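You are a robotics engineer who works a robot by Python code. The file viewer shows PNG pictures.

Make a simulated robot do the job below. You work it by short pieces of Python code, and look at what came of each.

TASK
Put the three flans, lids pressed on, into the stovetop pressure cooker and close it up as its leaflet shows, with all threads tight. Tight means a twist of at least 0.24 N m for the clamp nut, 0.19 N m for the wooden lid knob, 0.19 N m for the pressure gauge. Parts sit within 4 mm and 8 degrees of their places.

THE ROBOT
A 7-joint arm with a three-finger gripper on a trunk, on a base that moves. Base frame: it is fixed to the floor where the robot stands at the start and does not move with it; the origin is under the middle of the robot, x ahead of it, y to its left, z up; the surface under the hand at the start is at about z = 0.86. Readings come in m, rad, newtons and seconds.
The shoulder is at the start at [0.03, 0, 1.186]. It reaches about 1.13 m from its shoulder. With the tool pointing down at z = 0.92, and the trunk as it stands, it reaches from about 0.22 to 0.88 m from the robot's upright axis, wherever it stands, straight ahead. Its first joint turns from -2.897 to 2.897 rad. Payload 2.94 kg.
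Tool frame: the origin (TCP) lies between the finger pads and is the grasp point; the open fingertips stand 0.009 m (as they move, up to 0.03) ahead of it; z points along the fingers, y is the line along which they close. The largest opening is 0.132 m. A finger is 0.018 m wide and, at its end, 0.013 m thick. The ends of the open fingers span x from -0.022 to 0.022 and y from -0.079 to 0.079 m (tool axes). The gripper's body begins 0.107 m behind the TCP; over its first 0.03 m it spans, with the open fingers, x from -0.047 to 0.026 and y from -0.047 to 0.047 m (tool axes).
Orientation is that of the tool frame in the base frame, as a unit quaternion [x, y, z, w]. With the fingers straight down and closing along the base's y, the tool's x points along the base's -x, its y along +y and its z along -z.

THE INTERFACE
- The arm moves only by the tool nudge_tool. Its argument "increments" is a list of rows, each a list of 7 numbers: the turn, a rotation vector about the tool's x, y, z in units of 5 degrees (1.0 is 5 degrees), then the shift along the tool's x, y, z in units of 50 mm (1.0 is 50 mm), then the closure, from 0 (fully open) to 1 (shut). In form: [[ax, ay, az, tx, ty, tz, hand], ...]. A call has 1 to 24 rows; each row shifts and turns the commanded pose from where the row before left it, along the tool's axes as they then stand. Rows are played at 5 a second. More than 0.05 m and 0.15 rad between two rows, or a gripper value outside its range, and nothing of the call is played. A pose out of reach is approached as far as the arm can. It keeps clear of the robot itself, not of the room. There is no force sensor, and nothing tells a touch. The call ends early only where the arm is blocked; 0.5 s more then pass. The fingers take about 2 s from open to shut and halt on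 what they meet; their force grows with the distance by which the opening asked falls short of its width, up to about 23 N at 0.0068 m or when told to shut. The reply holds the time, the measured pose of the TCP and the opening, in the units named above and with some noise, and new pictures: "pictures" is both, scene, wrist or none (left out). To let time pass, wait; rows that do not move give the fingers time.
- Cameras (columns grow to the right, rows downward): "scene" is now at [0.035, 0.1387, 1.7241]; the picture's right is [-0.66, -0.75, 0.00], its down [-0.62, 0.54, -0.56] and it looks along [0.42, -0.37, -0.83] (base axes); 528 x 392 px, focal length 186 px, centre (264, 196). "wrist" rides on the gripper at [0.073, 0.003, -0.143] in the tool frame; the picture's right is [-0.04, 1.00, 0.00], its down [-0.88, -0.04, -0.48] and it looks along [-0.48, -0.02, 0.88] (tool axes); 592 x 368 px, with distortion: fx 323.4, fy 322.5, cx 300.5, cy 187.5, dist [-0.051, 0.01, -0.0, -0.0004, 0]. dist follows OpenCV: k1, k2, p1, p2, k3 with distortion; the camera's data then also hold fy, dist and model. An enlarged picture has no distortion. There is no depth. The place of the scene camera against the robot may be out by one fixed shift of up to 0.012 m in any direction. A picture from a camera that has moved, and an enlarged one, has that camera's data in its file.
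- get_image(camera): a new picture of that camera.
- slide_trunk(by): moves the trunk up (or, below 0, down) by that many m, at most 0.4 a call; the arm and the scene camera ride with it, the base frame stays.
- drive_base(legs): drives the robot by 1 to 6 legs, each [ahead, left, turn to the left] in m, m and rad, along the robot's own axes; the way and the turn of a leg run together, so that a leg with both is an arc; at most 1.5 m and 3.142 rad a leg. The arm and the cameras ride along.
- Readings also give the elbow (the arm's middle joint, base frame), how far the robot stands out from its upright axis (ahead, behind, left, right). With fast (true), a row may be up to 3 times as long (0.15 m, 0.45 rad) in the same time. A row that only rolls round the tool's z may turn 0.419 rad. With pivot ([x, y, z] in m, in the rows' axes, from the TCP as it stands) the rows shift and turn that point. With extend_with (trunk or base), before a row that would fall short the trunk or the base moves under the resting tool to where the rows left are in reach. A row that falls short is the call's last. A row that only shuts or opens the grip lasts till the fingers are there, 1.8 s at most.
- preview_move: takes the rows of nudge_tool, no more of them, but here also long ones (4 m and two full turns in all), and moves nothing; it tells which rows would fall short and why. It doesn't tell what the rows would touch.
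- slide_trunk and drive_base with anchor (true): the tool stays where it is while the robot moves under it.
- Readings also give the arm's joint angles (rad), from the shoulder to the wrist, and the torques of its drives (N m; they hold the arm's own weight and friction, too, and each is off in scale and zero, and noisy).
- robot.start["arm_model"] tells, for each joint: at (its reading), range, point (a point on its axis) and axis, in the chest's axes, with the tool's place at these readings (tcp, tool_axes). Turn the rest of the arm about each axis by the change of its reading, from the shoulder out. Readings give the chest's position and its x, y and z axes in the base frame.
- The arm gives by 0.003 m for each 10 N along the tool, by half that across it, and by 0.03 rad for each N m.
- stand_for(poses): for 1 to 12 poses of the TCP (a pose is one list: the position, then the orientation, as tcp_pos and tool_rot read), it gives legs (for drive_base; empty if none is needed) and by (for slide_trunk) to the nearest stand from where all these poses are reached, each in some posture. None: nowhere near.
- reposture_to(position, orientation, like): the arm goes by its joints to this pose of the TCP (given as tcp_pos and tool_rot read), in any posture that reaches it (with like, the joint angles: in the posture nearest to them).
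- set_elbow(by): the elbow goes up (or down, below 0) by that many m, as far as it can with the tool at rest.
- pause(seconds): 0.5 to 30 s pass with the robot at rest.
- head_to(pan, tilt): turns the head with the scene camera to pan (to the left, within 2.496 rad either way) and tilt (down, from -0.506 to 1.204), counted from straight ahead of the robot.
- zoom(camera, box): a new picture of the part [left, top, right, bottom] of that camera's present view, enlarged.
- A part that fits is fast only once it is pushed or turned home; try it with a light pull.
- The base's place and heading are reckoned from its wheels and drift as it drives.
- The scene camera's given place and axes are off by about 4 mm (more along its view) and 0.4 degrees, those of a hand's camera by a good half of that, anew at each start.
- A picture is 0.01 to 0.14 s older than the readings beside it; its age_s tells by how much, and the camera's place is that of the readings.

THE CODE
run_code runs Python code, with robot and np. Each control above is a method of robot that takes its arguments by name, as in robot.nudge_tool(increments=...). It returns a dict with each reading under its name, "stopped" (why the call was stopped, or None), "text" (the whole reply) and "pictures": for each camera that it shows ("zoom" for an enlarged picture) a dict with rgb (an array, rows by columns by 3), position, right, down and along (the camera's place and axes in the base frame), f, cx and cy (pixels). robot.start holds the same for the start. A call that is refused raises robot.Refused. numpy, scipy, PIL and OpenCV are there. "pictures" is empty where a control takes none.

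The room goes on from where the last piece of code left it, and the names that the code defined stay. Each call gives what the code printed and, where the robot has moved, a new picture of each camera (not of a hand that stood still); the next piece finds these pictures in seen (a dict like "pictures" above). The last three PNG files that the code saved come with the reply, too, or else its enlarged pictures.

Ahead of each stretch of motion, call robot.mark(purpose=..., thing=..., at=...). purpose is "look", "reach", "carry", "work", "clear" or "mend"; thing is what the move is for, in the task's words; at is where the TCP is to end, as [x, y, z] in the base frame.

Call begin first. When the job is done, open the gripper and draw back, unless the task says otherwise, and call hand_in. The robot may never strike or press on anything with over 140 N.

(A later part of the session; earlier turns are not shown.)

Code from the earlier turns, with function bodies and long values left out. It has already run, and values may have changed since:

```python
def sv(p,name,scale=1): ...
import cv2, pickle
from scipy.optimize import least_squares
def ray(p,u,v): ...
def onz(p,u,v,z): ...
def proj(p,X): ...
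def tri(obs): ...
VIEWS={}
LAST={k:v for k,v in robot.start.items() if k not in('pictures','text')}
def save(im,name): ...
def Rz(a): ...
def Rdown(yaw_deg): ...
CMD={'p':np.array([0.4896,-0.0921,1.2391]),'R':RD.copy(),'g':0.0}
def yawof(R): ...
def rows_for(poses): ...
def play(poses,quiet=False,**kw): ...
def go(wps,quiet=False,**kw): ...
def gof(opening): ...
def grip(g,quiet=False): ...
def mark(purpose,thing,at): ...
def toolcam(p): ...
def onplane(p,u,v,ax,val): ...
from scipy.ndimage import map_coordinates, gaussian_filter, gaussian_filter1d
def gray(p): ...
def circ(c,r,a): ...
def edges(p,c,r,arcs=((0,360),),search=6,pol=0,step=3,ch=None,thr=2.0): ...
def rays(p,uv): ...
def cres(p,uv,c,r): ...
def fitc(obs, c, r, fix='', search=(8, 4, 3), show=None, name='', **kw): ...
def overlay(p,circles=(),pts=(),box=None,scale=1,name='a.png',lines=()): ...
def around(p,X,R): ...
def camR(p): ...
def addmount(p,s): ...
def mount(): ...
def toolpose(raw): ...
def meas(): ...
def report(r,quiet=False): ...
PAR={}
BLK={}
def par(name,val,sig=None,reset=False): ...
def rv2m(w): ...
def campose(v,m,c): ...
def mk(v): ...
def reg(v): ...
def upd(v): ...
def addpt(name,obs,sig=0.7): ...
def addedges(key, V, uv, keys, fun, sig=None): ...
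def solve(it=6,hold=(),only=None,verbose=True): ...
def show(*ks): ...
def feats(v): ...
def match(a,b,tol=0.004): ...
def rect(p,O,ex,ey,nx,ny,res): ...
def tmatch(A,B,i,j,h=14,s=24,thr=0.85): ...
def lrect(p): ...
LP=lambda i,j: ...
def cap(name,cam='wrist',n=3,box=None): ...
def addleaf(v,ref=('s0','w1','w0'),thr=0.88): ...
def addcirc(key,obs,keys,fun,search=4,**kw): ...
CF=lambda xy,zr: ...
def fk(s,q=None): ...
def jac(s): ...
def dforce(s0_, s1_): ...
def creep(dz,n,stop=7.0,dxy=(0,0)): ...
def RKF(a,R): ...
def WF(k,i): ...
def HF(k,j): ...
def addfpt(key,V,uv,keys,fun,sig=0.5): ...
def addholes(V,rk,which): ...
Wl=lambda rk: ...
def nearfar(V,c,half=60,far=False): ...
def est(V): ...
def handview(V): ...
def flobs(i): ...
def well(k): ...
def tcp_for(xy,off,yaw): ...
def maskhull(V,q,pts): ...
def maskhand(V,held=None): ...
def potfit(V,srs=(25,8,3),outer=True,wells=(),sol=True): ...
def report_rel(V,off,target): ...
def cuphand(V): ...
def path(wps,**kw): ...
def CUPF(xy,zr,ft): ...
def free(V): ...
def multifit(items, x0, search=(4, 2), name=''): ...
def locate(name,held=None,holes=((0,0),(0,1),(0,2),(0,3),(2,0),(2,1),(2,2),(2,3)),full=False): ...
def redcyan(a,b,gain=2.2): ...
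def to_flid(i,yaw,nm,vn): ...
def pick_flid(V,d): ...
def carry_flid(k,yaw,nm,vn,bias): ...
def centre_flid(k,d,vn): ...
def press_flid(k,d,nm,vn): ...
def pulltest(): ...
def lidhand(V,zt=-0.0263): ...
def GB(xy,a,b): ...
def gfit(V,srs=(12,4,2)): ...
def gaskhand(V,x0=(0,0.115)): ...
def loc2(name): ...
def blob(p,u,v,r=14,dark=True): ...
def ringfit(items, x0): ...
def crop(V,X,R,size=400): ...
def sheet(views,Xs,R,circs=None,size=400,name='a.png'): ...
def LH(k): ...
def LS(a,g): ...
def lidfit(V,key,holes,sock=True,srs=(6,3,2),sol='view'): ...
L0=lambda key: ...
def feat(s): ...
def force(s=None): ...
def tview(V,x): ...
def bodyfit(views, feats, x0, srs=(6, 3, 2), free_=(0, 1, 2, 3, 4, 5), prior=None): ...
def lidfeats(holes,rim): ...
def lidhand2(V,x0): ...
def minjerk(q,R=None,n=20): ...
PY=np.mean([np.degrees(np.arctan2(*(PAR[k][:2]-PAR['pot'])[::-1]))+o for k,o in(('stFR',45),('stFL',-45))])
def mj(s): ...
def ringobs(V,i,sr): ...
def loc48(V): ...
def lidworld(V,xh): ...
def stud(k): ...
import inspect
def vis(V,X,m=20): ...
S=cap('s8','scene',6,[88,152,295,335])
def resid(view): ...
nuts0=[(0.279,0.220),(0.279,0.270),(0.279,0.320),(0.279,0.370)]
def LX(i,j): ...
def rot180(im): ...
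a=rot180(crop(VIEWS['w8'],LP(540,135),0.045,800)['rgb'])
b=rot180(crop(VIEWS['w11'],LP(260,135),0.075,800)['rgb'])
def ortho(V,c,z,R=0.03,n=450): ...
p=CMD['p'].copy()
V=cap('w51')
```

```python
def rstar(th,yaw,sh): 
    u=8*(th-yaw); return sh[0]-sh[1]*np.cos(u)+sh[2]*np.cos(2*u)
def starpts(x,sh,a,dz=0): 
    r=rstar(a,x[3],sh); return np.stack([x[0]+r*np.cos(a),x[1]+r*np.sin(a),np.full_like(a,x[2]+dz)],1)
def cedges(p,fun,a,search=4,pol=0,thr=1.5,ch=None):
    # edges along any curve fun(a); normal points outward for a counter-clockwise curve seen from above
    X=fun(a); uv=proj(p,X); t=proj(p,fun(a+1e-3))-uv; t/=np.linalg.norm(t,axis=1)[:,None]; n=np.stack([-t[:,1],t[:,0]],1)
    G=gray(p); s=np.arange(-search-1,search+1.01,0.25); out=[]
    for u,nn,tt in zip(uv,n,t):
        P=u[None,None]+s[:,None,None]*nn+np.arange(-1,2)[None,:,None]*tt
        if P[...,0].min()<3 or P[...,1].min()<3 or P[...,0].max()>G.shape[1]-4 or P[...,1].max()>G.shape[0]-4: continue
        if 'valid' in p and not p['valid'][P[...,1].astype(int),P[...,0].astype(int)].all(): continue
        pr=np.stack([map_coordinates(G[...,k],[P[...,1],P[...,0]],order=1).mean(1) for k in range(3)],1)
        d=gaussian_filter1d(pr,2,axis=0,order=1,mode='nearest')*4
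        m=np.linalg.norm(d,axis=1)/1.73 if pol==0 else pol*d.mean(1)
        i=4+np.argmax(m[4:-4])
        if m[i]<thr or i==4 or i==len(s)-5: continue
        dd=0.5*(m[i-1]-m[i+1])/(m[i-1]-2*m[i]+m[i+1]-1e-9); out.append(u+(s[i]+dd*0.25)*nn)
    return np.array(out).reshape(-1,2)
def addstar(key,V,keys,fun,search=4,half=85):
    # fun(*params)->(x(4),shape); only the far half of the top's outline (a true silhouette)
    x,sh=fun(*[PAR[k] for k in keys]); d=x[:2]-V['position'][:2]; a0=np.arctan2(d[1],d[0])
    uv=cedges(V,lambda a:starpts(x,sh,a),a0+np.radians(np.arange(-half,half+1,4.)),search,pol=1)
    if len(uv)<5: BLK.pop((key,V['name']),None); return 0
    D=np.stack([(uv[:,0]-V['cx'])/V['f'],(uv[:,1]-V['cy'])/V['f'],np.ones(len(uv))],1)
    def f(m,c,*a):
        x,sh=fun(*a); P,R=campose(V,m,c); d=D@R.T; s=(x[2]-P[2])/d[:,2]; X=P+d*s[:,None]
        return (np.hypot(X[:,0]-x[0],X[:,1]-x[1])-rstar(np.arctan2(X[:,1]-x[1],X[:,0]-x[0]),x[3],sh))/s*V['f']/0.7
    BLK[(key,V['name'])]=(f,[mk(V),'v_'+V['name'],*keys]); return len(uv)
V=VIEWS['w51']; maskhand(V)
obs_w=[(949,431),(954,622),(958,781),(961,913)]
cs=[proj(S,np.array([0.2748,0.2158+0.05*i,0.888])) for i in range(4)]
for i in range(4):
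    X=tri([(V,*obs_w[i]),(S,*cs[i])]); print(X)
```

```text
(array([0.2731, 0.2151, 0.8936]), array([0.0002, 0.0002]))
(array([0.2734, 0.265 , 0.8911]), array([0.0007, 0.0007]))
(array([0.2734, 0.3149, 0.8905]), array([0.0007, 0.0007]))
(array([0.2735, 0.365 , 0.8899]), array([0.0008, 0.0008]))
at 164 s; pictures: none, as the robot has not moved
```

```python
for i in range(4): par('nut%d'%i,[0.2734,0.215+0.05*i,np.radians(0.5)],reset=True)
par('nutz',[0.8905],reset=True); par('nsh',[0.0162,0.0007,0.0],reset=True)
NF=lambda a,z,sh:(np.array([a[0],a[1],z[0],a[2]]),sh)
ks=['nut%d'%i for i in range(4)]+['nutz','nsh','v_w51','ring1','ring0','ringtop']
par('ring0',onz(S,811,638,0.8772)[:2],reset=True)
for sr in (6,3,2):
    n=[addstar('nut%d'%i,W,['nut%d'%i,'nutz','nsh'],NF,sr if W is V else max(2,sr/2),half=95 if W is S else 100) for i in range(4) for W in (S,V)]
    m=[ringobs(V,1,sr),ringobs(S,1,2),ringobs(S,0,3)]
    if sr<6: m+=[ringobs(VIEWS[k],0,5 if sr==3 else 2) for k in ('w48',)]
    solve(only=ks)
print(n,m); show(*ks)
def ovl(V,curves,box=None,scale=1,name='a.png'):
    return overlay(V,lines=[(c[j],c[j+1]) for c in curves for j in range(0,len(c)-1,2)],box=box,scale=scale,name=name)
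aa=np.linspace(0,2*np.pi,129)
def dots(V,X,R,curves,size=500):
    q=crop(V,np.array(X),R,size); im=q['rgb'].copy(); cols=[(0,255,0),(255,0,255),(0,255,255),(255,255,0),(255,0,0),(0,128,255)]
    for i,c in enumerate(curves):
        for u in proj(q,c): cv2.circle(im,(int(u[0]*16),int(u[1]*16)),14,cols[i%6],-1,cv2.LINE_AA,4)
    return im
ims=[]
for i in (0,1,3):
    x,sh=NF(PAR['nut%d'%i],PAR['nutz'],PAR['nsh']); a=aa[::2]
    ims.append(np.vstack([dots(W,x[:3]-[0,0,0.006],0.026,[starpts(x,sh,a),starpts(x,sh,a,-0.014)],560) for W in (V,S)]))
save(np.hstack(ims),'a.png')
```

```text
BA n 28 rms 0.4 it 6
BA n 28 rms 0.37 it 5
BA n 28 rms 0.35 it 5
[48, 51, 48, 51, 48, 51, 48, 51] [[39], [45], [45], [44]]
nut0 [0.2748 0.2159 0.0008] sd mm [0.14 0.09 5.12]
nut1 [0.2748 0.2658 0.002 ] sd mm [0.14 0.1  5.6 ]
nut2 [0.2748 0.3157 0.0013] sd mm [0.14 0.12 6.05]
nut3 [0.2748 0.3656 0.0005] sd mm [0.15 0.15 6.63]
nutz [0.8873] sd mm [0.49]
nsh [0.0161 0.0007 0.    ] sd mm [0.02 0.02 0.02]
v_w51 [-1.77 -0.75 -0.16] [ 0.009 -0.031 -0.075] sd [0.27 0.26 0.4 ] [0.045 0.058 0.031]
ring1 [0.341  0.1737] sd mm [0.02 0.02]
ring0 [0.341  0.1163] sd mm [0.05 0.05]
ringtop [0.8772 0.0087] sd mm [0.03 0.01]
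at 164 s; pictures: a.png
```

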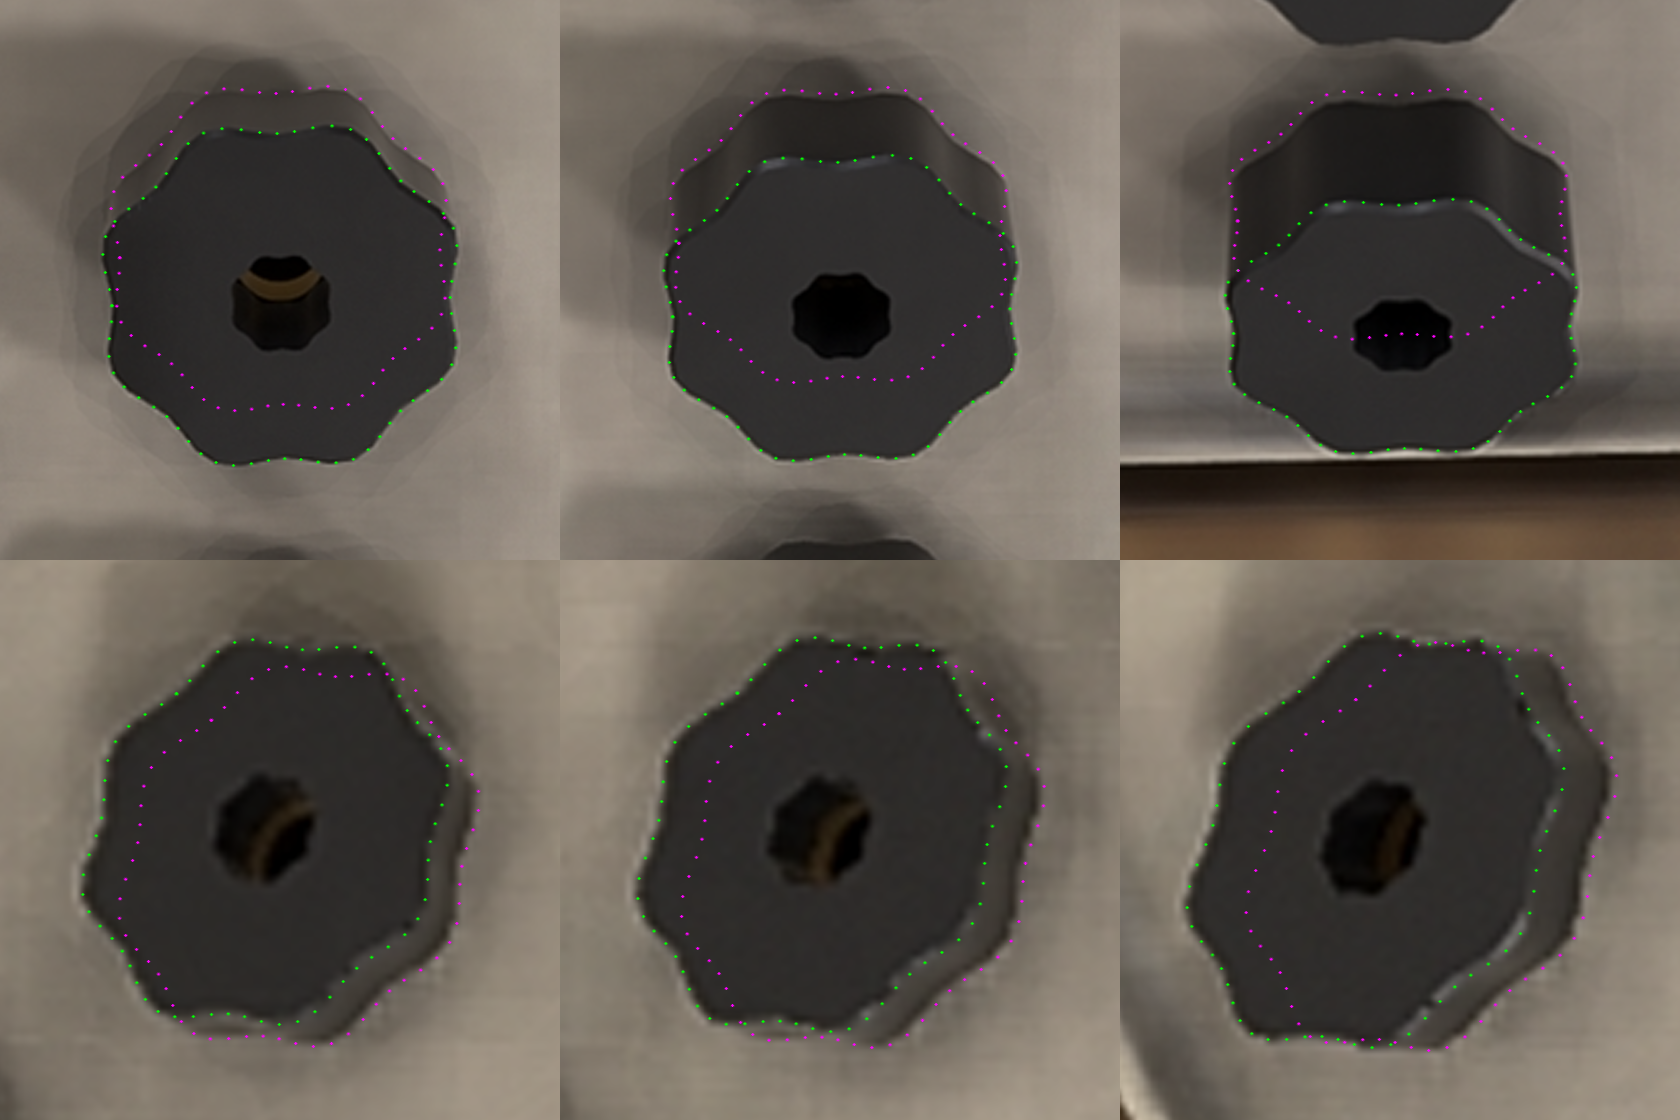

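```python
V=VIEWS['w51']; d=report_rel(V,(0.001,0),PAR['nut0'])
p,R=est(V)
tgt=np.r_[CMD['p'][:2]+0.7*d,0.9032]; print(tgt)
mark('reach','clamp nut',list(tgt))
play(minjerk(tgt,Rdown(90.2),n=6))
V=cap('w52'); maskhand(V)
def locnut(V,idx,rings=(),srs=(10,4,2)):
    for sr in srs:
        n=[addstar('nut%d'%i,V,['nut%d'%i,'nutz','nsh'],NF,sr,half=100) for i in idx]+[ringobs(V,i,sr) for i in rings]
        solve(only=['v_'+V['name']],verbose=False)
    print(n,np.round(PAR['v_'+V['name']][:3]*1e3,2),np.round(solve.sd['v_'+V['name']][:3]*1e3,2))
locnut(V,range(4),(1,)); report_rel(V,(0.001,0),PAR['nut0']); sv(V,'a.png')
```

```text
tool [0.2753 0.2149 0.9555] tool-cmd mm [0.49 0.15 0.47] tilt [ 0.17  0.14 -0.13] needed shift mm [-0.48 -0.02]
[0.2745 0.2148 0.9032]
t=165.7 p [0.2752 0.2135 0.9016] err [ 0.7 -1.3 -1.6] rd [-1.5  2.   0.1] rot [-0.11 -0.34 -0.13] yaw 90.1 open 0.0459 q7 -0.84 tq [0.65, -14.59, -16.45, -6.65, 0.06, -0.05, 0.29] 
[49, 51, 45, 50, [42]] [-0.41  0.34 -1.09] [0.14 0.06 0.05]
tool [0.2751 0.2132 0.9026] tool-cmd mm [ 0.65 -1.57 -0.56] tilt [-0.14 -0.22 -0.01] needed shift mm [-0.32  1.71]
at 166 s; pictures: scene, wrist, a.png
```

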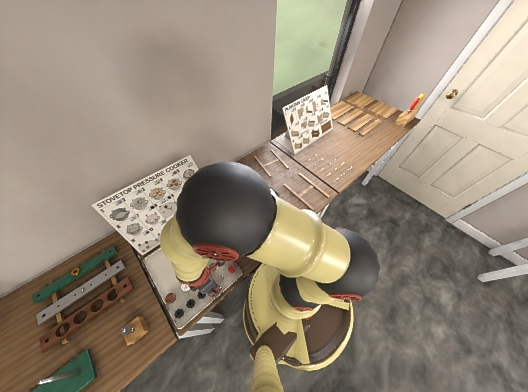

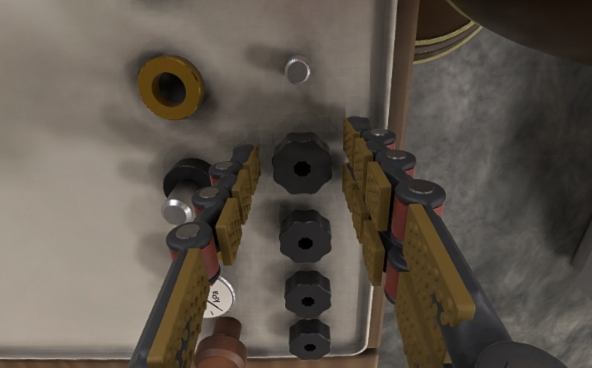

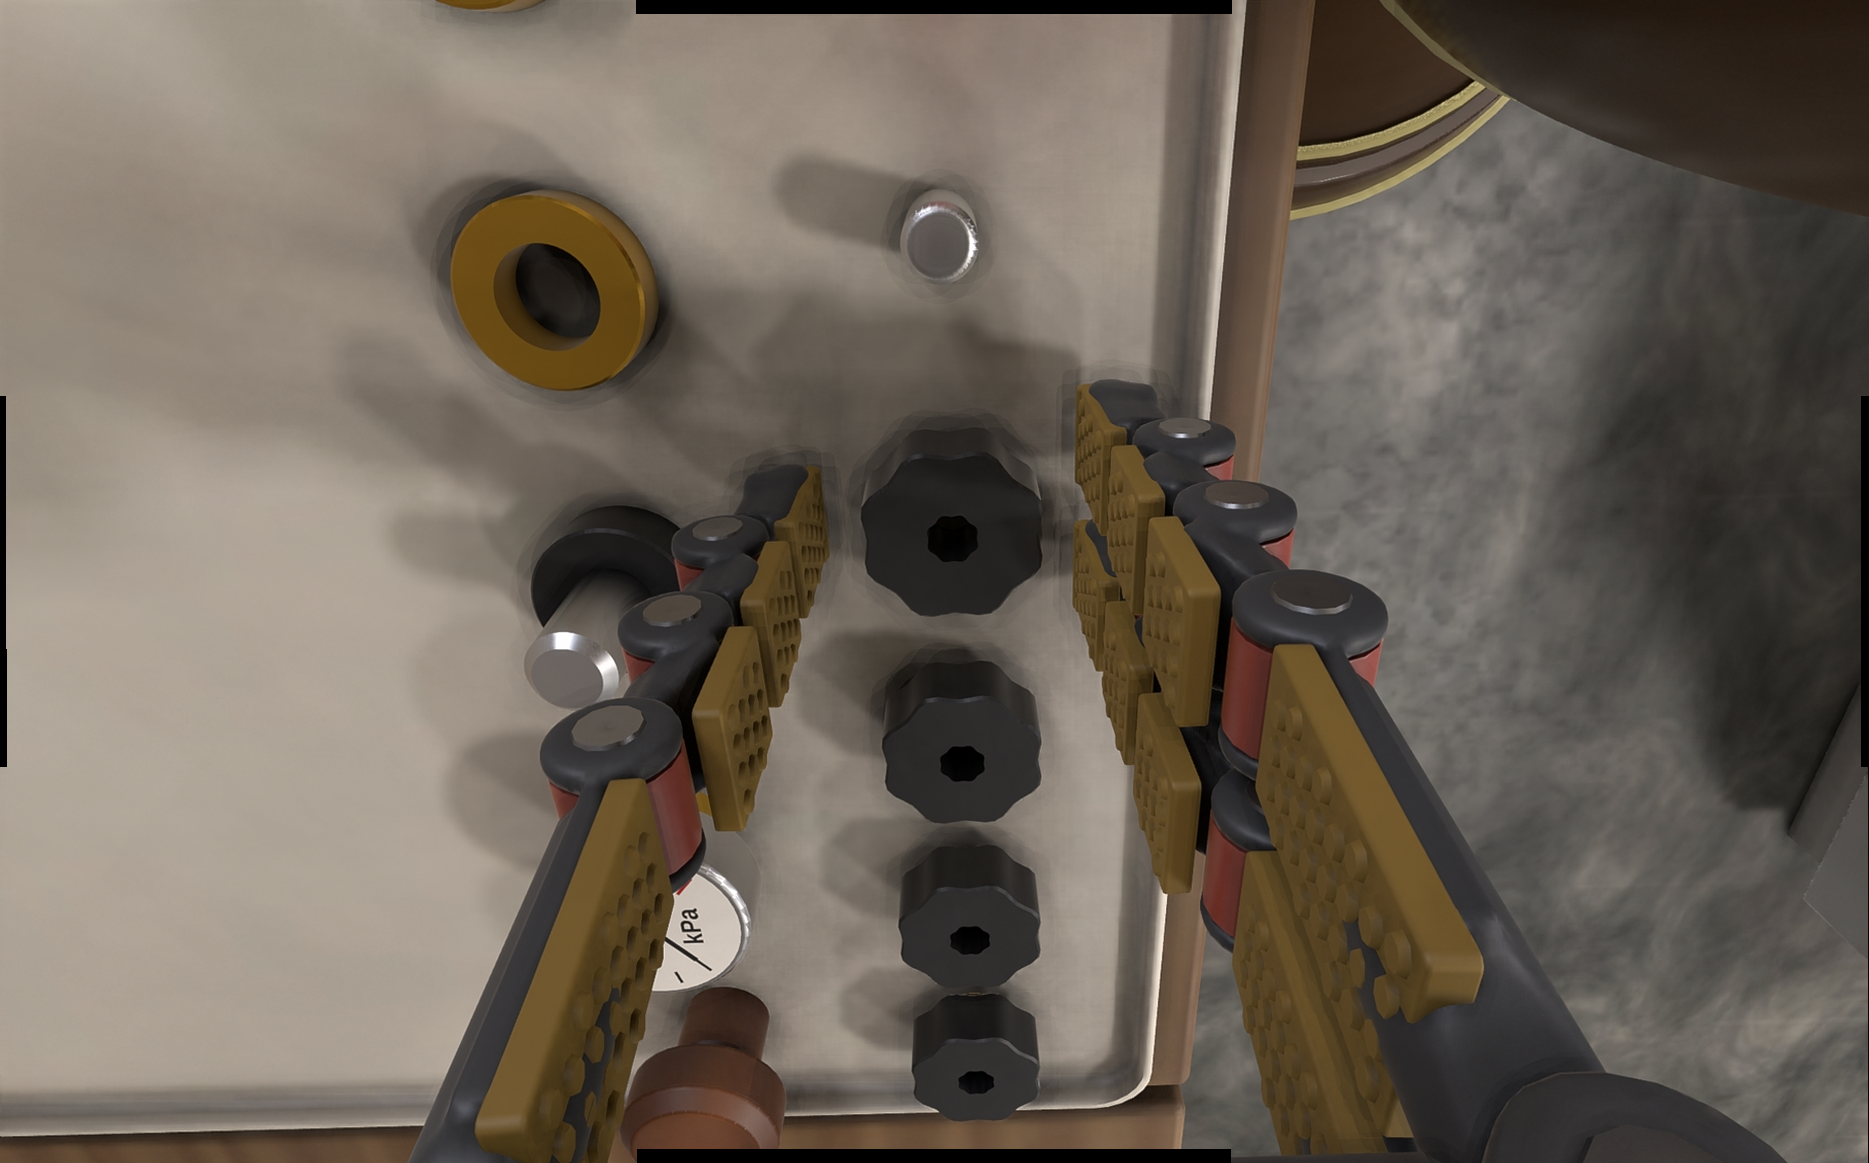

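```python
p=CMD['p']+np.array([-0.0002,0.0014,0.0003])
play([(CMD['p']+(p-CMD['p'])*0.6,CMD['R'],gof(0.041)),(p,CMD['R'],gof(0.037)),(p,CMD['R'],1.0)]); print(force())
V=cap('w53'); maskhand(V); locnut(V,(1,2,3),(1,)); report_rel(V,(0.001,0),PAR['nut0'])
def nuthand(V,x0,srs=(10,4,2),fixz=False,hole=True):
    # the nut's top in the hand's frame (x,y,z,yaw), from the hole and the far and near outline
    H=free(V); x=np.array(x0,float); sh=PAR['nsh']; hs=PAR['nhole']
    for sr in srs:
        e1=cedges(H,lambda a:starpts(x,sh,a),np.radians(np.arange(-62,63,3.)),sr,pol=1)
        e2=cedges(H,lambda a:starpts(x,hs,a),np.radians(np.arange(0,360,8.)),sr,pol=1)
        e3=cedges(H,lambda a:starpts(x,sh,a,-PAR['nthk'][0]),np.radians(np.arange(180-55,180+56,3.)),min(sr,4),pol=1)
        def rr(e,z,s,dz=0):
            if not len(e): return np.zeros(0)
            d=rays(H,e); t=(z[2]+dz-H['position'][2])/d[:,2]; X=H['position']+d*t[:,None]
            return (np.hypot(X[:,0]-z[0],X[:,1]-z[1])-rstar(np.arctan2(X[:,1]-z[1],X[:,0]-z[0]),z[3],s))/t*H['f']
        f=lambda z:np.r_[rr(e1,z,sh),rr(e2,z,hs),0.5*rr(e3,z,sh,-PAR['nthk'][0]),(z[2]-x0[2])/(1e-5 if fixz else 1e-3)]
        x=least_squares(f,x,loss='cauchy',f_scale=max(0.7,sr/5),x_scale=1e-3).x
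    print('nut in hand mm',np.round(x[:3]*1e3,2),'yaw %.1f'%np.degrees(x[3]),len(e1),len(e2),len(e3),'med %.2f'%np.median(np.abs(f(x)))); nuthand.H=H; return x
# hole shape and star thickness from the nuts in the tray
W=VIEWS['w52']; hs=np.array([0.0045,0.0002,0]); 
for sr in(5,2):
    E=[]
    for i in range(3):
        x,sh=NF(PAR['nut%d'%i],PAR['nutz'],PAR['nsh']); e=cedges(W,lambda a:starpts(x,hs,a),np.radians(np.arange(0,360,8.)),sr,pol=1)
        d=rays(W,e); t=(x[2]-W['position'][2])/d[:,2]; X=W['position']+d*t[:,None]-x[:3]; E.append(np.c_[np.hypot(X[:,0],X[:,1]),np.arctan2(X[:,1],X[:,0])-x[3],X[:,:2]])
    print([np.round(e[:,2:].mean(0)*1e3,2) for e in E]); E=np.vstack(E); hs[:2]=np.linalg.lstsq(np.c_[np.ones(len(E)),-np.cos(8*E[:,1])],E[:,0],rcond=None)[0]
par('nhole',hs,reset=True); print(hs)
for i in range(4):
    x,sh=NF(PAR['nut%d'%i],PAR['nutz'],PAR['nsh']); e=cedges(W,lambda a:starpts(x,sh,a,-0.013),np.radians(np.arange(270-50,270+50,3.)),5,pol=1)
    def f(z):
        d=rays(W,e); t=(x[2]-z[0]-W['position'][2])/d[:,2]; X=W['position']+d*t[:,None]-x[:3]; return (np.hypot(X[:,0],X[:,1])-rstar(np.arctan2(X[:,1],X[:,0]),x[3],sh))*5e3
    print('thk',least_squares(f,[0.013],loss='cauchy',x_scale=1e-3).x)
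par('nthk',[0.013],reset=True)
pt,Rt=est(V); xn=nuthand(V,[0.001,0,PAR['nutz'][0]-pt[2],0])
save(dots(nuthand.H,xn[:3],0.04,[starpts(xn,PAR['nsh'],aa[::2]),starpts(xn,PAR['nhole'],aa[::4]),starpts(xn,PAR['nsh'],aa[::2],-0.013)],900),'a.png')
```

```text
t=167.6 p [0.2752 0.2157 0.9024] err [ 0.9 -0.4 -1.1] rd [-1.2  2.4  1. ] rot [-0.39 -0.05 -0.14] yaw 90.1 open 0.0322 q7 -0.83 tq [0.48, -14.42, -16.01, -5.6, -0.01, 0.04, 0.26] 
[0.3391 0.2371 1.1243]
[51, 45, 51, [39]] [-0.6   0.81 -1.73] [0.17 0.09 0.05]
tool [0.2754 0.2155 0.9043] tool-cmd mm [ 1.11 -0.69  0.75] tilt [-0.45  0.03 -0.01] needed shift mm [-0.59 -0.56]
[array([-0.01,  0.17]), array([-0.  ,  0.27]), array([0.01, 0.36])]
[array([ 0.02, -0.06]), array([-0.04,  0.27]), array([-0.03,  0.35])]
[ 0.0045 -0.      0.    ]
thk [0.0128]
thk [0.0128]
thk [0.0129]
thk [0.0129]
nut in hand mm [  0.94   0.77 -17.04] yaw 0.1 42 41 24 med 0.20
at 168 s; pictures: scene, wrist, a.png
```

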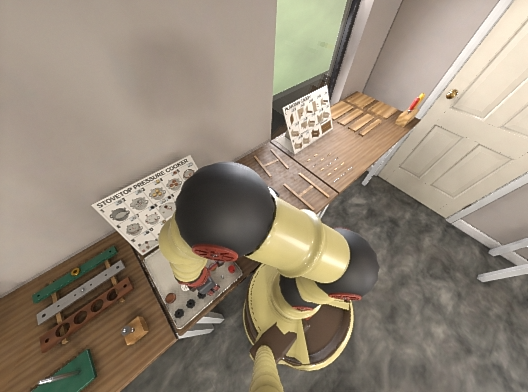

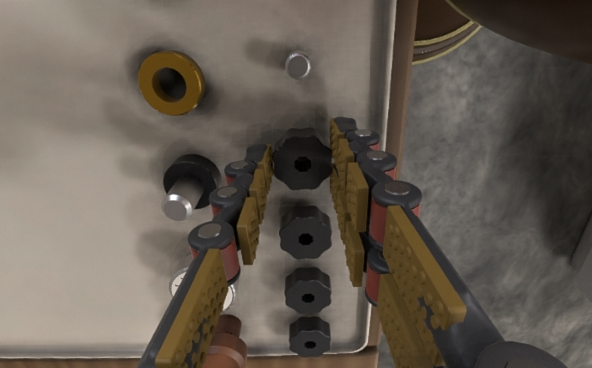

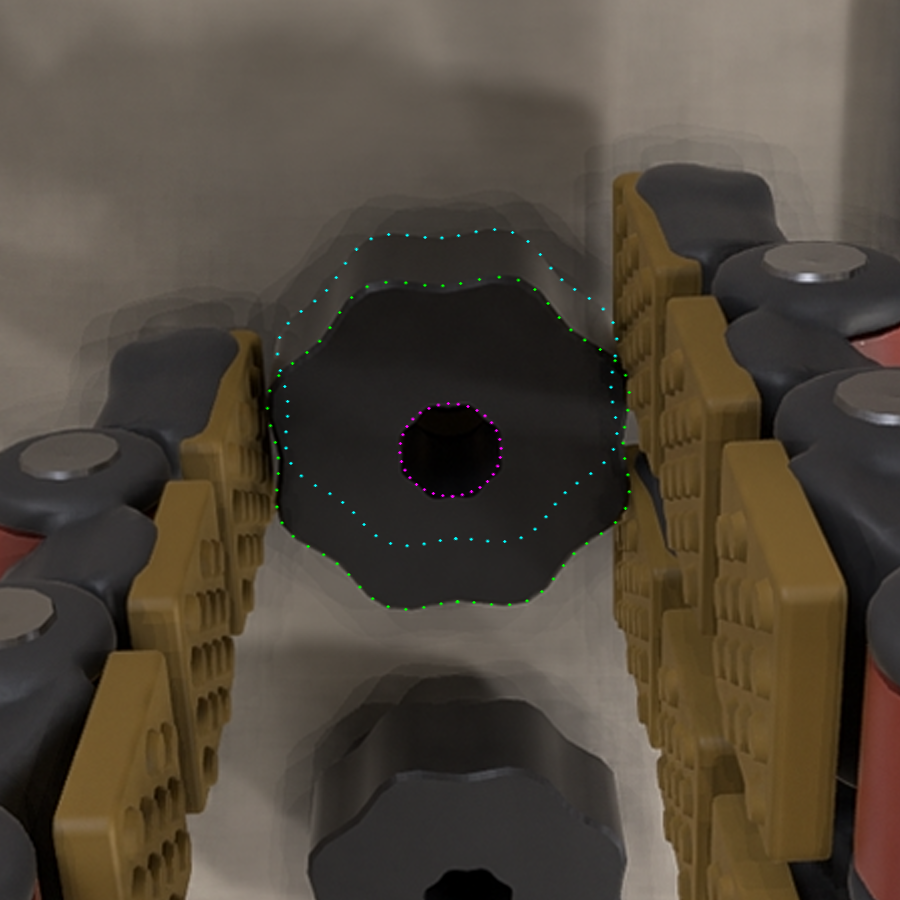

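```python
NH=0.0208
yaw=157.0; k=1
xy=tcp_for(stud(k),xn,yaw); zt=stud(k)[2]-xn[2]+NH; print(stud(k),xy,zt)
mark('carry','clamp nut',[*xy,zt])
go([(CMD['p'][0],CMD['p'][1],0.975),(0.30,0.08,1.08),(*xy,1.082),(*xy,zt+0.007)],R=Rdown(yaw),rspan=(0.14,0.88),blend=0.04); print(force())
V=cap('w54'); sv(V,'a.png')
xn=nuthand(V,xn,srs=(6,3,2))
```

```text
[ 0.3175 -0.0268  1.0124] [ 0.3187 -0.0264] 1.0502370941461523
t=171.0 p [ 0.3173 -0.0277  1.0578] err [-1.3 -1.3  0.5] rd [-1.   1.4  0.3] rot [-0.3   0.28 -0.22] yaw 156.8 open 0.0322 q7 -2.82 tq [0.11, -8.23, -15.07, -10.87, 0.07, -0.15, 0.18] 
[-0.3502 -0.4371  0.5896]
nut in hand mm [  0.63   0.8  -16.33] yaw 0.2 3 39 35 med 0.25
at 171 s; pictures: scene, wrist, a.png
```

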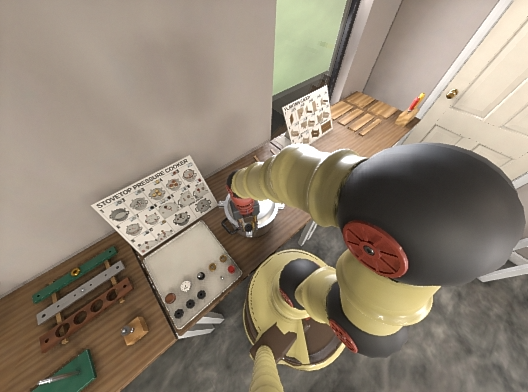

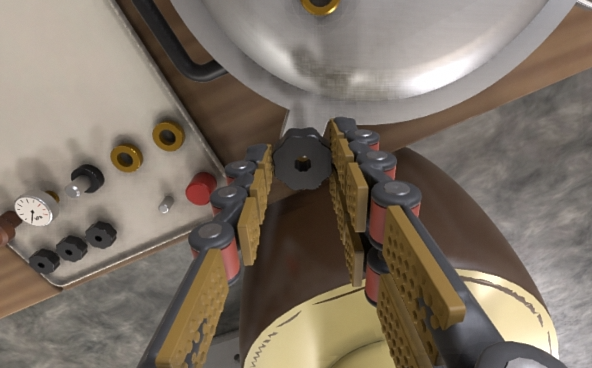

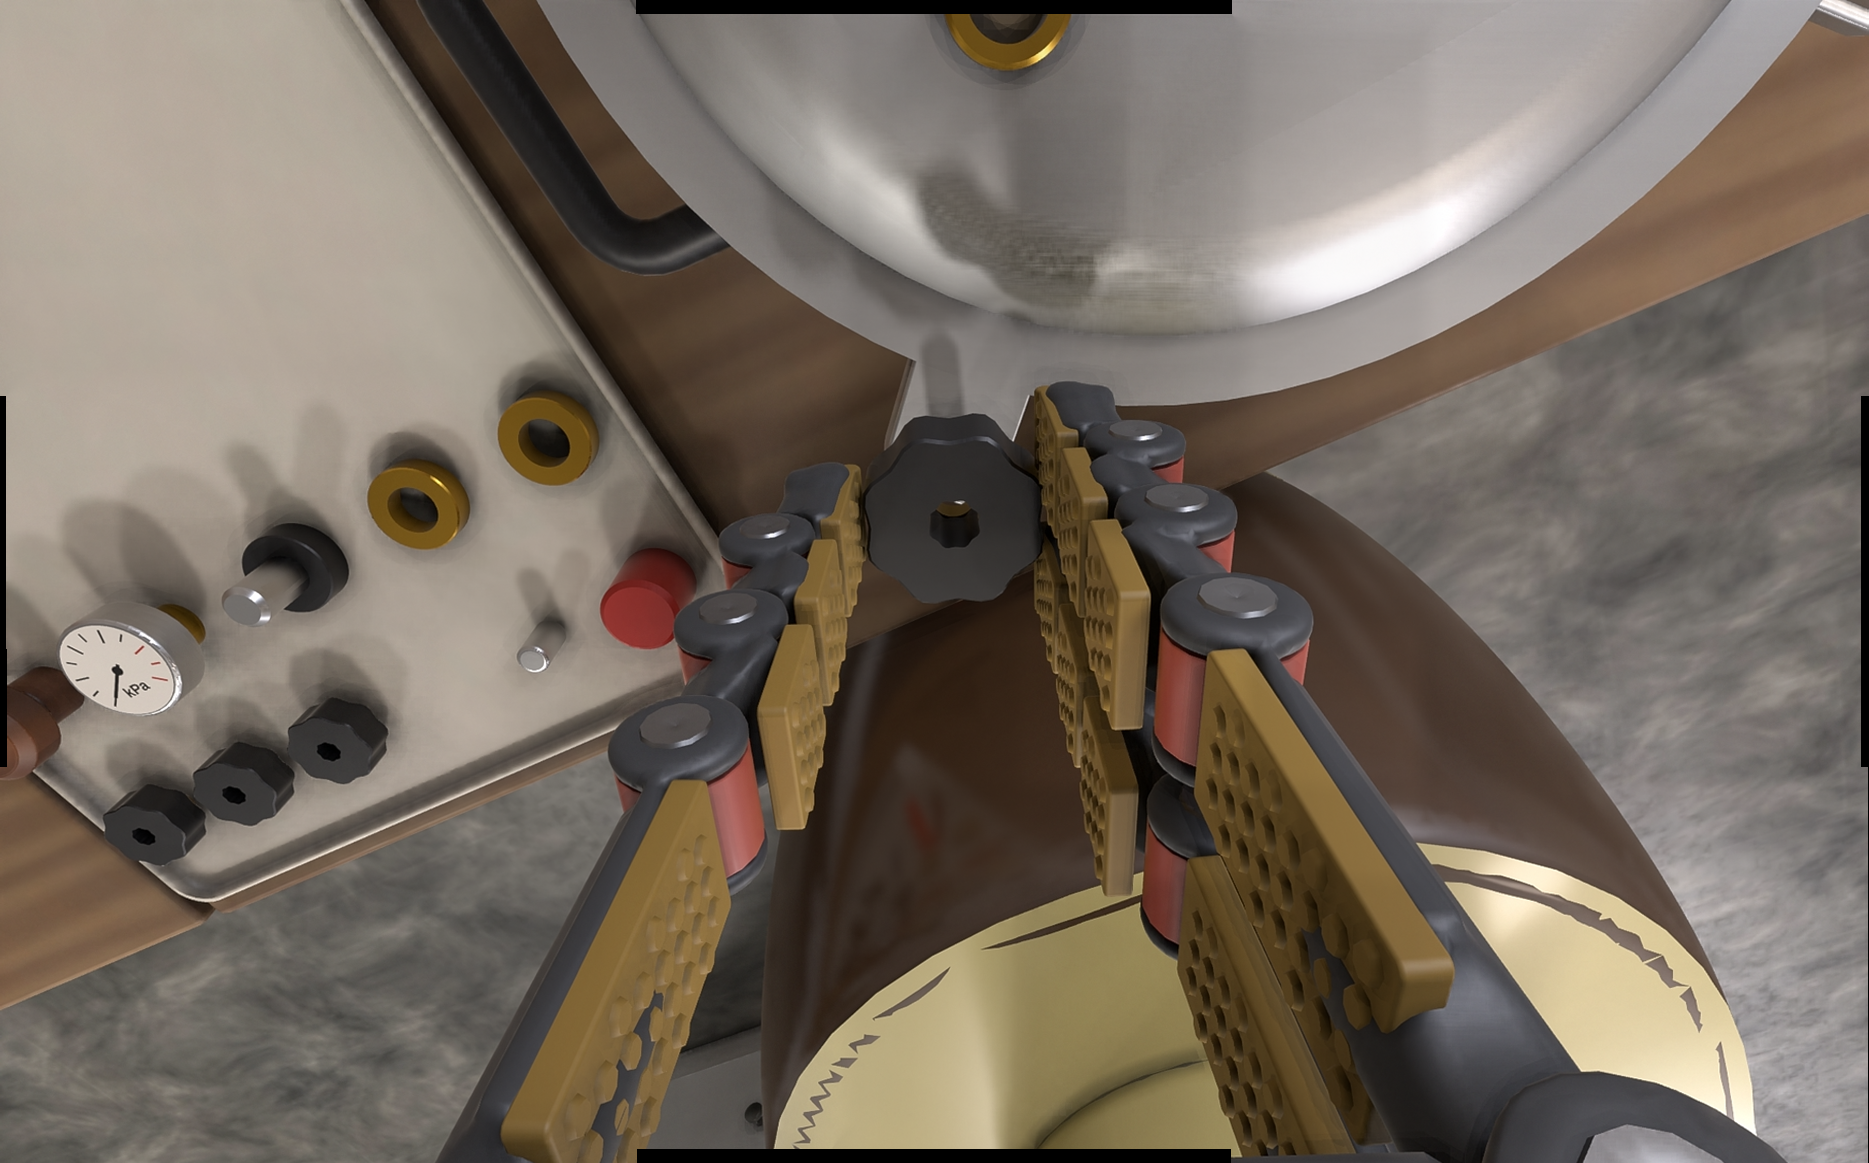

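```python
par('flr',[0.1269],reset=True); par('lugw',[0.012,0.157],reset=True)
def lugpt(a,k,r,s): 
    an=a[3]+np.pi/4+k*np.pi/2; c,n=np.cos(an),np.sin(an); r=np.atleast_1d(r)+0*np.atleast_1d(s); s=np.atleast_1d(s)+0*r
    return np.stack([a[0]+r*c-s*n,a[1]+r*n+s*c,np.full_like(r,a[2])],1)
def addlug(key,V,k,search,skipnut=False):
    a=PAR[key]; w,L=PAR['lugw']; an=a[3]+np.pi/4+k*np.pi/2; e=np.array([np.cos(an),np.sin(an)]); t=np.array([-e[1],e[0]]); cam=V['position'][:2]-a[:2]; items=[]
    for sg in(1,-1):
        if sg*(cam@t)<w: items.append((sg,cedges(V,lambda r:lugpt(a,k,r,sg*w),np.arange(0.129,0.154,0.001),search)))
    if cam@e<L: items.append((0,cedges(V,lambda s:lugpt(a,k,L,s),np.arange(-0.010,0.0101,0.001),search)))
    items=[(sg,np.stack([(uv[:,0]-V['cx'])/V['f'],(uv[:,1]-V['cy'])/V['f'],np.ones(len(uv))],1)) for sg,uv in items if len(uv)>=4]
    if not items: BLK.pop((key+'lug%d'%k,V['name']),None); return 0
    def f(m,c,a,g):
        P,R=campose(V,m,c); an=a[3]+np.pi/4+k*np.pi/2; e=np.array([np.cos(an),np.sin(an)]); t=np.array([-e[1],e[0]]); o=[]
        for sg,D in items:
            d=D@R.T; s=(a[2]-P[2])/d[:,2]; X=(P+d*s[:,None])[:,:2]-a[:2]; o.append(((X@t-sg*g[0]) if sg else (X@e-g[1]))/s*V['f']/1.0)
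        return np.concatenate(o)
    BLK[(key+'lug%d'%k,V['name'])]=(f,[mk(V),'v_'+V['name'],key,'lugw']); return sum(len(D) for _,D in items)
def flarcs(V,a,excl=8):
    out=[]
    for d in np.arange(0,360,2.):
        n=np.array([np.cos(np.radians(d)),np.sin(np.radians(d))])
        if (V['position'][:2]-a[:2])@n<0.125 and abs((d-np.degrees(a[3]))%90-45)>excl: out.append((d,d+1))
    return out
FLF=lambda a,r:(a[0],a[1],a[2],r[0])
def lidobs(V,key,sr,sock=True,lugs=range(4)):
    n=[addcirc(key+'fl',[(V,flarcs(V,PAR[key]))],[key,'flr'],FLF,sr,step=2)]
    if sock: n.append(addcirc(key+'s',[V],[key,'lidg'],LS,sr,pol=1,step=12))
    return n+[addlug(key,V,k,sr) for k in lugs]
V=VIEWS['w54']; maskhand(V,(0.019,-0.04,-0.014)); W=VIEWS['w50']; maskhand(W)
for sr in(8,4,2):
    m=[ringobs(V,i,sr) for i in(0,1)]+[addstar('nut%d'%i,V,['nut%d'%i,'nutz','nsh'],NF,sr,half=90) for i in(1,2,3)]
    n=[lidobs(V,'lid2',sr),lidobs(S,'lid2',max(2,sr/2))]
    solve(only=['v_w54','lid2','lugw'])
print(m,n); show('v_w54','lid2','lugw'); print(np.degrees(PAR['lid2'][3]))
print([(k,np.round(np.median(np.abs(r)),2)) for k,r in resid('w54')]); print([(k,np.round(np.median(np.abs(r)),2)) for k,r in resid('s8') if not k.startswith('lf')])
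report_rel(V,xn,stud(1)); print(LH(1)(PAR['lid2'],PAR['lidg']),stud(1))
a=PAR['lid2']; w,L=PAR['lugw']
overlay(V,[FLF(a,PAR['flr']),LS(a,PAR['lidg']),(*a[:3],0.1116),(*stud(1),0.004),(*stud(2),0.004),(*PAR['ring0'],0.8772,0.0087),(*PAR['ring1'],0.8772,0.0087)],lines=[(lugpt(a,1,0.127,s)[0],lugpt(a,1,L,s)[0]) for s in(w,-w)],box=[300,0,1869,700],name='a.png');
```

```text
BA n 12 rms 1.29 it 6
BA n 12 rms 0.7 it 6
BA n 12 rms 0.62 it 6
[[45], [45], 42, 38, 43] [[[49], [10], 0, 0, 0, 0], [[66], [18], 46, 25, 46, 18]]
v_w54 [-0.88 -1.41 -1.77] [ 0.069 -0.07  -0.17 ] sd [0.12 0.18 0.1 ] [0.031 0.018 0.017]
lid2 [ 0.4215 -0.1237  0.9956  0.0381] sd mm [0.07 0.05 0.12 0.61]
lugw [0.0125 0.1548] sd mm [0.11 0.12]
2.183285056212
[('ring0', np.float64(0.24)), ('ring1', np.float64(0.38)), ('nut1', np.float64(0.5)), ('nut2', np.float64(0.19)), ('nut3', np.float64(0.76)), ('lid2fl', np.float64(0.32)), ('lid2s', np.float64(0.47))]
[('nut0', np.float64(0.12)), ('nut1', np.float64(0.08)), ('nut2', np.float64(0.08)), ('nut3', np.float64(0.1)), ('ring1', np.float64(0.3)), ('ring0', np.float64(0.35)), ('lid2fl', np.float64(0.2)), ('lid2s', np.float64(1.2)), ('lid2lug0', np.float64(0.25)), ('lid2lug1', np.float64(0.06)), ('lid2lug2', np.float64(0.24)), ('lid2lug3', np.float64(1.18))]
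tool [ 0.3198 -0.0277  1.0586] tool-cmd mm [ 1.16 -1.28  1.33] tilt [-0.2   0.16 -0.1 ] needed shift mm [-1.39  1.49]
(np.float64(0.31752958230864103), np.float64(-0.027432501604555015), np.float64(0.9955936612857605), np.float64(0.00503318490981176)) [ 0.3175 -0.0268  1.0124]
at 171 s; pictures: a.png
```

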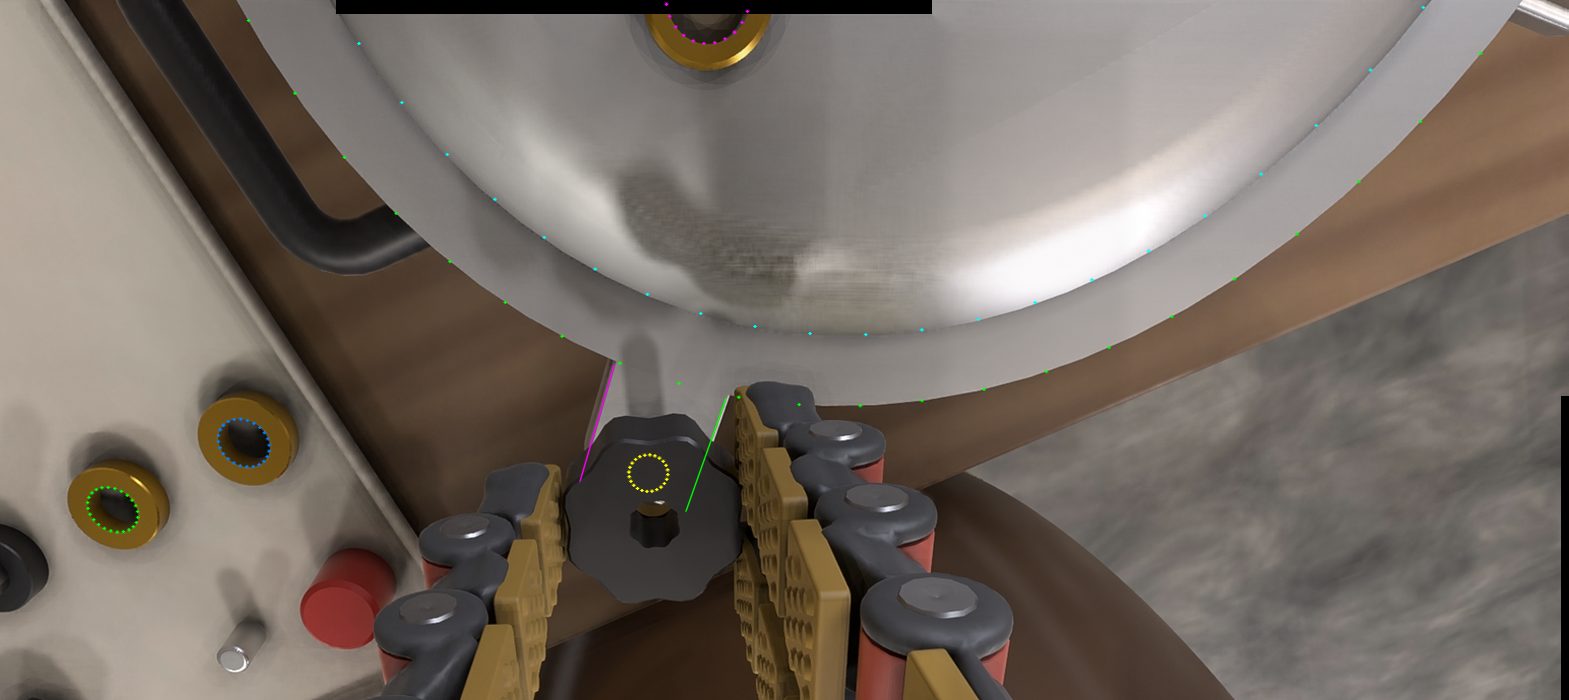

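```python
import time
W=VIEWS['w50']
for sr in(8,4,2):
    n=lidobs(W,'lid2',sr); addleaf('w50') if sr==8 else 0; m=[ringobs(W,i,sr) for i in(0,1)]; solve(only=['v_w50'],verbose=False)
print(n,m); show('v_w50')
for k in [k for k in BLK if k==('lid2lug3','s8') or k==('lid2s','s8')]: del BLK[k]
import copy
PARbak=copy.deepcopy(PAR); t=time.time()
old={k:PAR[k].copy() for k in('mw','ms','pot','lid2','nutz','ringtop','nut1','flr','lugw','lidg')}
solve(it=4); print(time.time()-t)
for k in old: print(k,np.round(PAR[k]*1e3,2),np.round((PAR[k]-old[k])*1e3,2),np.round(solve.sd[k]*1e3,2))
show('v_w50','v_w51','v_w52','v_w53','v_w54','v_s8')
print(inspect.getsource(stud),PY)
ims=[]
for W,k in((VIEWS['w50'],1),(VIEWS['w50'],3),(VIEWS['w49'],1),(S,1)):
    s=stud(k); a=aa[::4]; h=LH(k)(PAR['lid2'],PAR['lidg'])
    ims.append(dots(W,s-[0,0,0.008],0.018,[circ(s,0.003,a),circ(s-[0,0,0.001],0.004,a),circ([s[0],s[1],h[2]],0.004,a),circ(h[:3],h[3],a)],450))
save(np.hstack(ims),'a.png')
```

```text
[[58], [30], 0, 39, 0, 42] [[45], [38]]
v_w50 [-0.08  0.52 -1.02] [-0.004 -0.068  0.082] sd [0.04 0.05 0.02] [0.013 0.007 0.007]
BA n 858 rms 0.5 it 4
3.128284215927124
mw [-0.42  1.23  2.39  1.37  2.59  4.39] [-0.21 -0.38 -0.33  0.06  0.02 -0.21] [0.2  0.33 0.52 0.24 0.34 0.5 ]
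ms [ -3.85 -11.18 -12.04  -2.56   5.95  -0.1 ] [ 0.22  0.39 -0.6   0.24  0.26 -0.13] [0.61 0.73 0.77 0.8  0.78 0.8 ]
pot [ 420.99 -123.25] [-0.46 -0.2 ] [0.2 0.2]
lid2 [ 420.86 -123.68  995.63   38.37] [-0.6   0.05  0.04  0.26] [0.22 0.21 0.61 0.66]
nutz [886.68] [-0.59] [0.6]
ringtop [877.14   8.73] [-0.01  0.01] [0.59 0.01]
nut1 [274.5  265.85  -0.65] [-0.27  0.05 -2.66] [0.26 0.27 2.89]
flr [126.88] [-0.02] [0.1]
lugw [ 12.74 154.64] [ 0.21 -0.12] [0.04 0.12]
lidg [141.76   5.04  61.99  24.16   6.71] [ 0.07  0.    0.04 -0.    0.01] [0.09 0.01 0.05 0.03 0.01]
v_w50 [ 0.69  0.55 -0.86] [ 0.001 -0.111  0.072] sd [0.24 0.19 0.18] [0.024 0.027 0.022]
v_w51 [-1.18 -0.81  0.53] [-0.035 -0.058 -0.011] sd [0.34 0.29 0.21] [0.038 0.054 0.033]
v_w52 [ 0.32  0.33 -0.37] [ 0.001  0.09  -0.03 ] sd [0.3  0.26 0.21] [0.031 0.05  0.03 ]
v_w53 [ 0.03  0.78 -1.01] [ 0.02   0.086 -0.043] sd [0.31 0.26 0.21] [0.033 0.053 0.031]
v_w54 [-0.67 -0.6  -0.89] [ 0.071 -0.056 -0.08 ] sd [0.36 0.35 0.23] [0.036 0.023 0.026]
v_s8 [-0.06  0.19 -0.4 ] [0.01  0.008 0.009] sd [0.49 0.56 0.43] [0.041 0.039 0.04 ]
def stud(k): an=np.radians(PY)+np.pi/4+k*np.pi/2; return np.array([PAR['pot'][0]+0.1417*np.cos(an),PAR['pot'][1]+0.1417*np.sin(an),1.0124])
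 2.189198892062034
at 171 s; pictures: a.png
```

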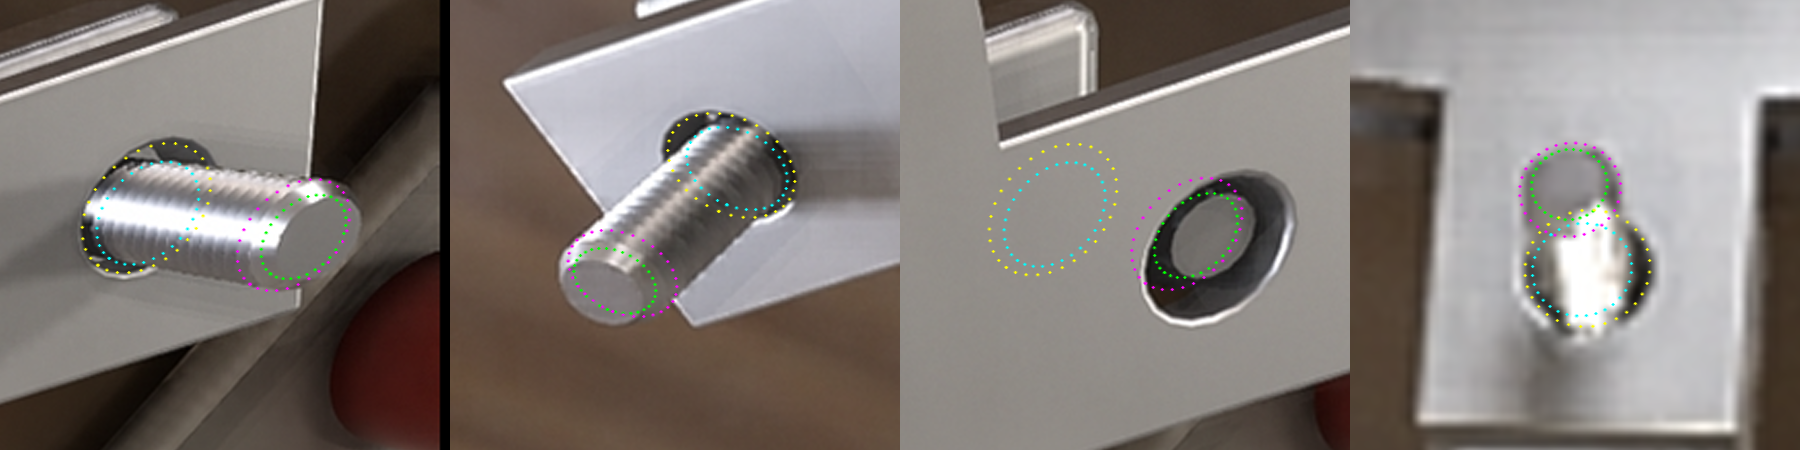

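```python
W=VIEWS['w50']; W2=dict(W,valid=np.ones_like(W['valid']))
T={}
for k in(1,3):
    s=stud(k); s[2]=1.0139
    T[k]=fitc([W2],s,0.003,fix='z',search=(5,3,2),name='tip%d'%k,step=10); print(np.round((T[k][:2]-s[:2])*1e3,2))
def stud(k): an=np.radians(PY)+np.pi/4+k*np.pi/2; return np.array([PAR['pot'][0]+0.1417*np.cos(an),PAR['pot'][1]+0.1417*np.sin(an),1.0139])
V=VIEWS['w54']; pt,_=est(VIEWS['w53']); print('z in hand from tray',PAR['nutz'][0]-pt[2])
xa=nuthand(VIEWS['w53'],[0.001,0,PAR['nutz'][0]-pt[2],0],srs=(6,3,2)); xn=nuthand(V,xa,srs=(4,2),fixz=True)
d=report_rel(V,xn,stud(1)); print(stud(1))
save(dots(nuthand.H,xn[:3],0.03,[starpts(xn,PAR['nsh'],aa[::2]),starpts(xn,PAR['nhole'],aa[::4]),starpts(xn,PAR['nsh'],aa[::2],-0.013)],800),'a.png')
```

```text
tip1 c [ 0.3172 -0.0269  1.0139] r 0.0031 n [26] med|res| 0.39 px inl 0.88
[0.13 0.1 ]
tip3 c [ 0.525  -0.2196  1.0139] r 0.0029 n [35] med|res| 0.08 px inl 0.97
[ 0.09 -0.05]
z in hand from tray -0.016971024487682285
nut in hand mm [  0.4    0.58 -16.89] yaw 0.1 42 40 24 med 0.21
nut in hand mm [  0.39   0.61 -16.89] yaw 0.2 4 39 35 med 0.33
tool [ 0.3187 -0.0274  1.0582] tool-cmd mm [ 0.04 -1.02  0.94] tilt [-0.25  0.18 -0.17] needed shift mm [-1.01  0.97]
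[ 0.317  -0.027   1.0139]
at 171 s; pictures: a.png
```

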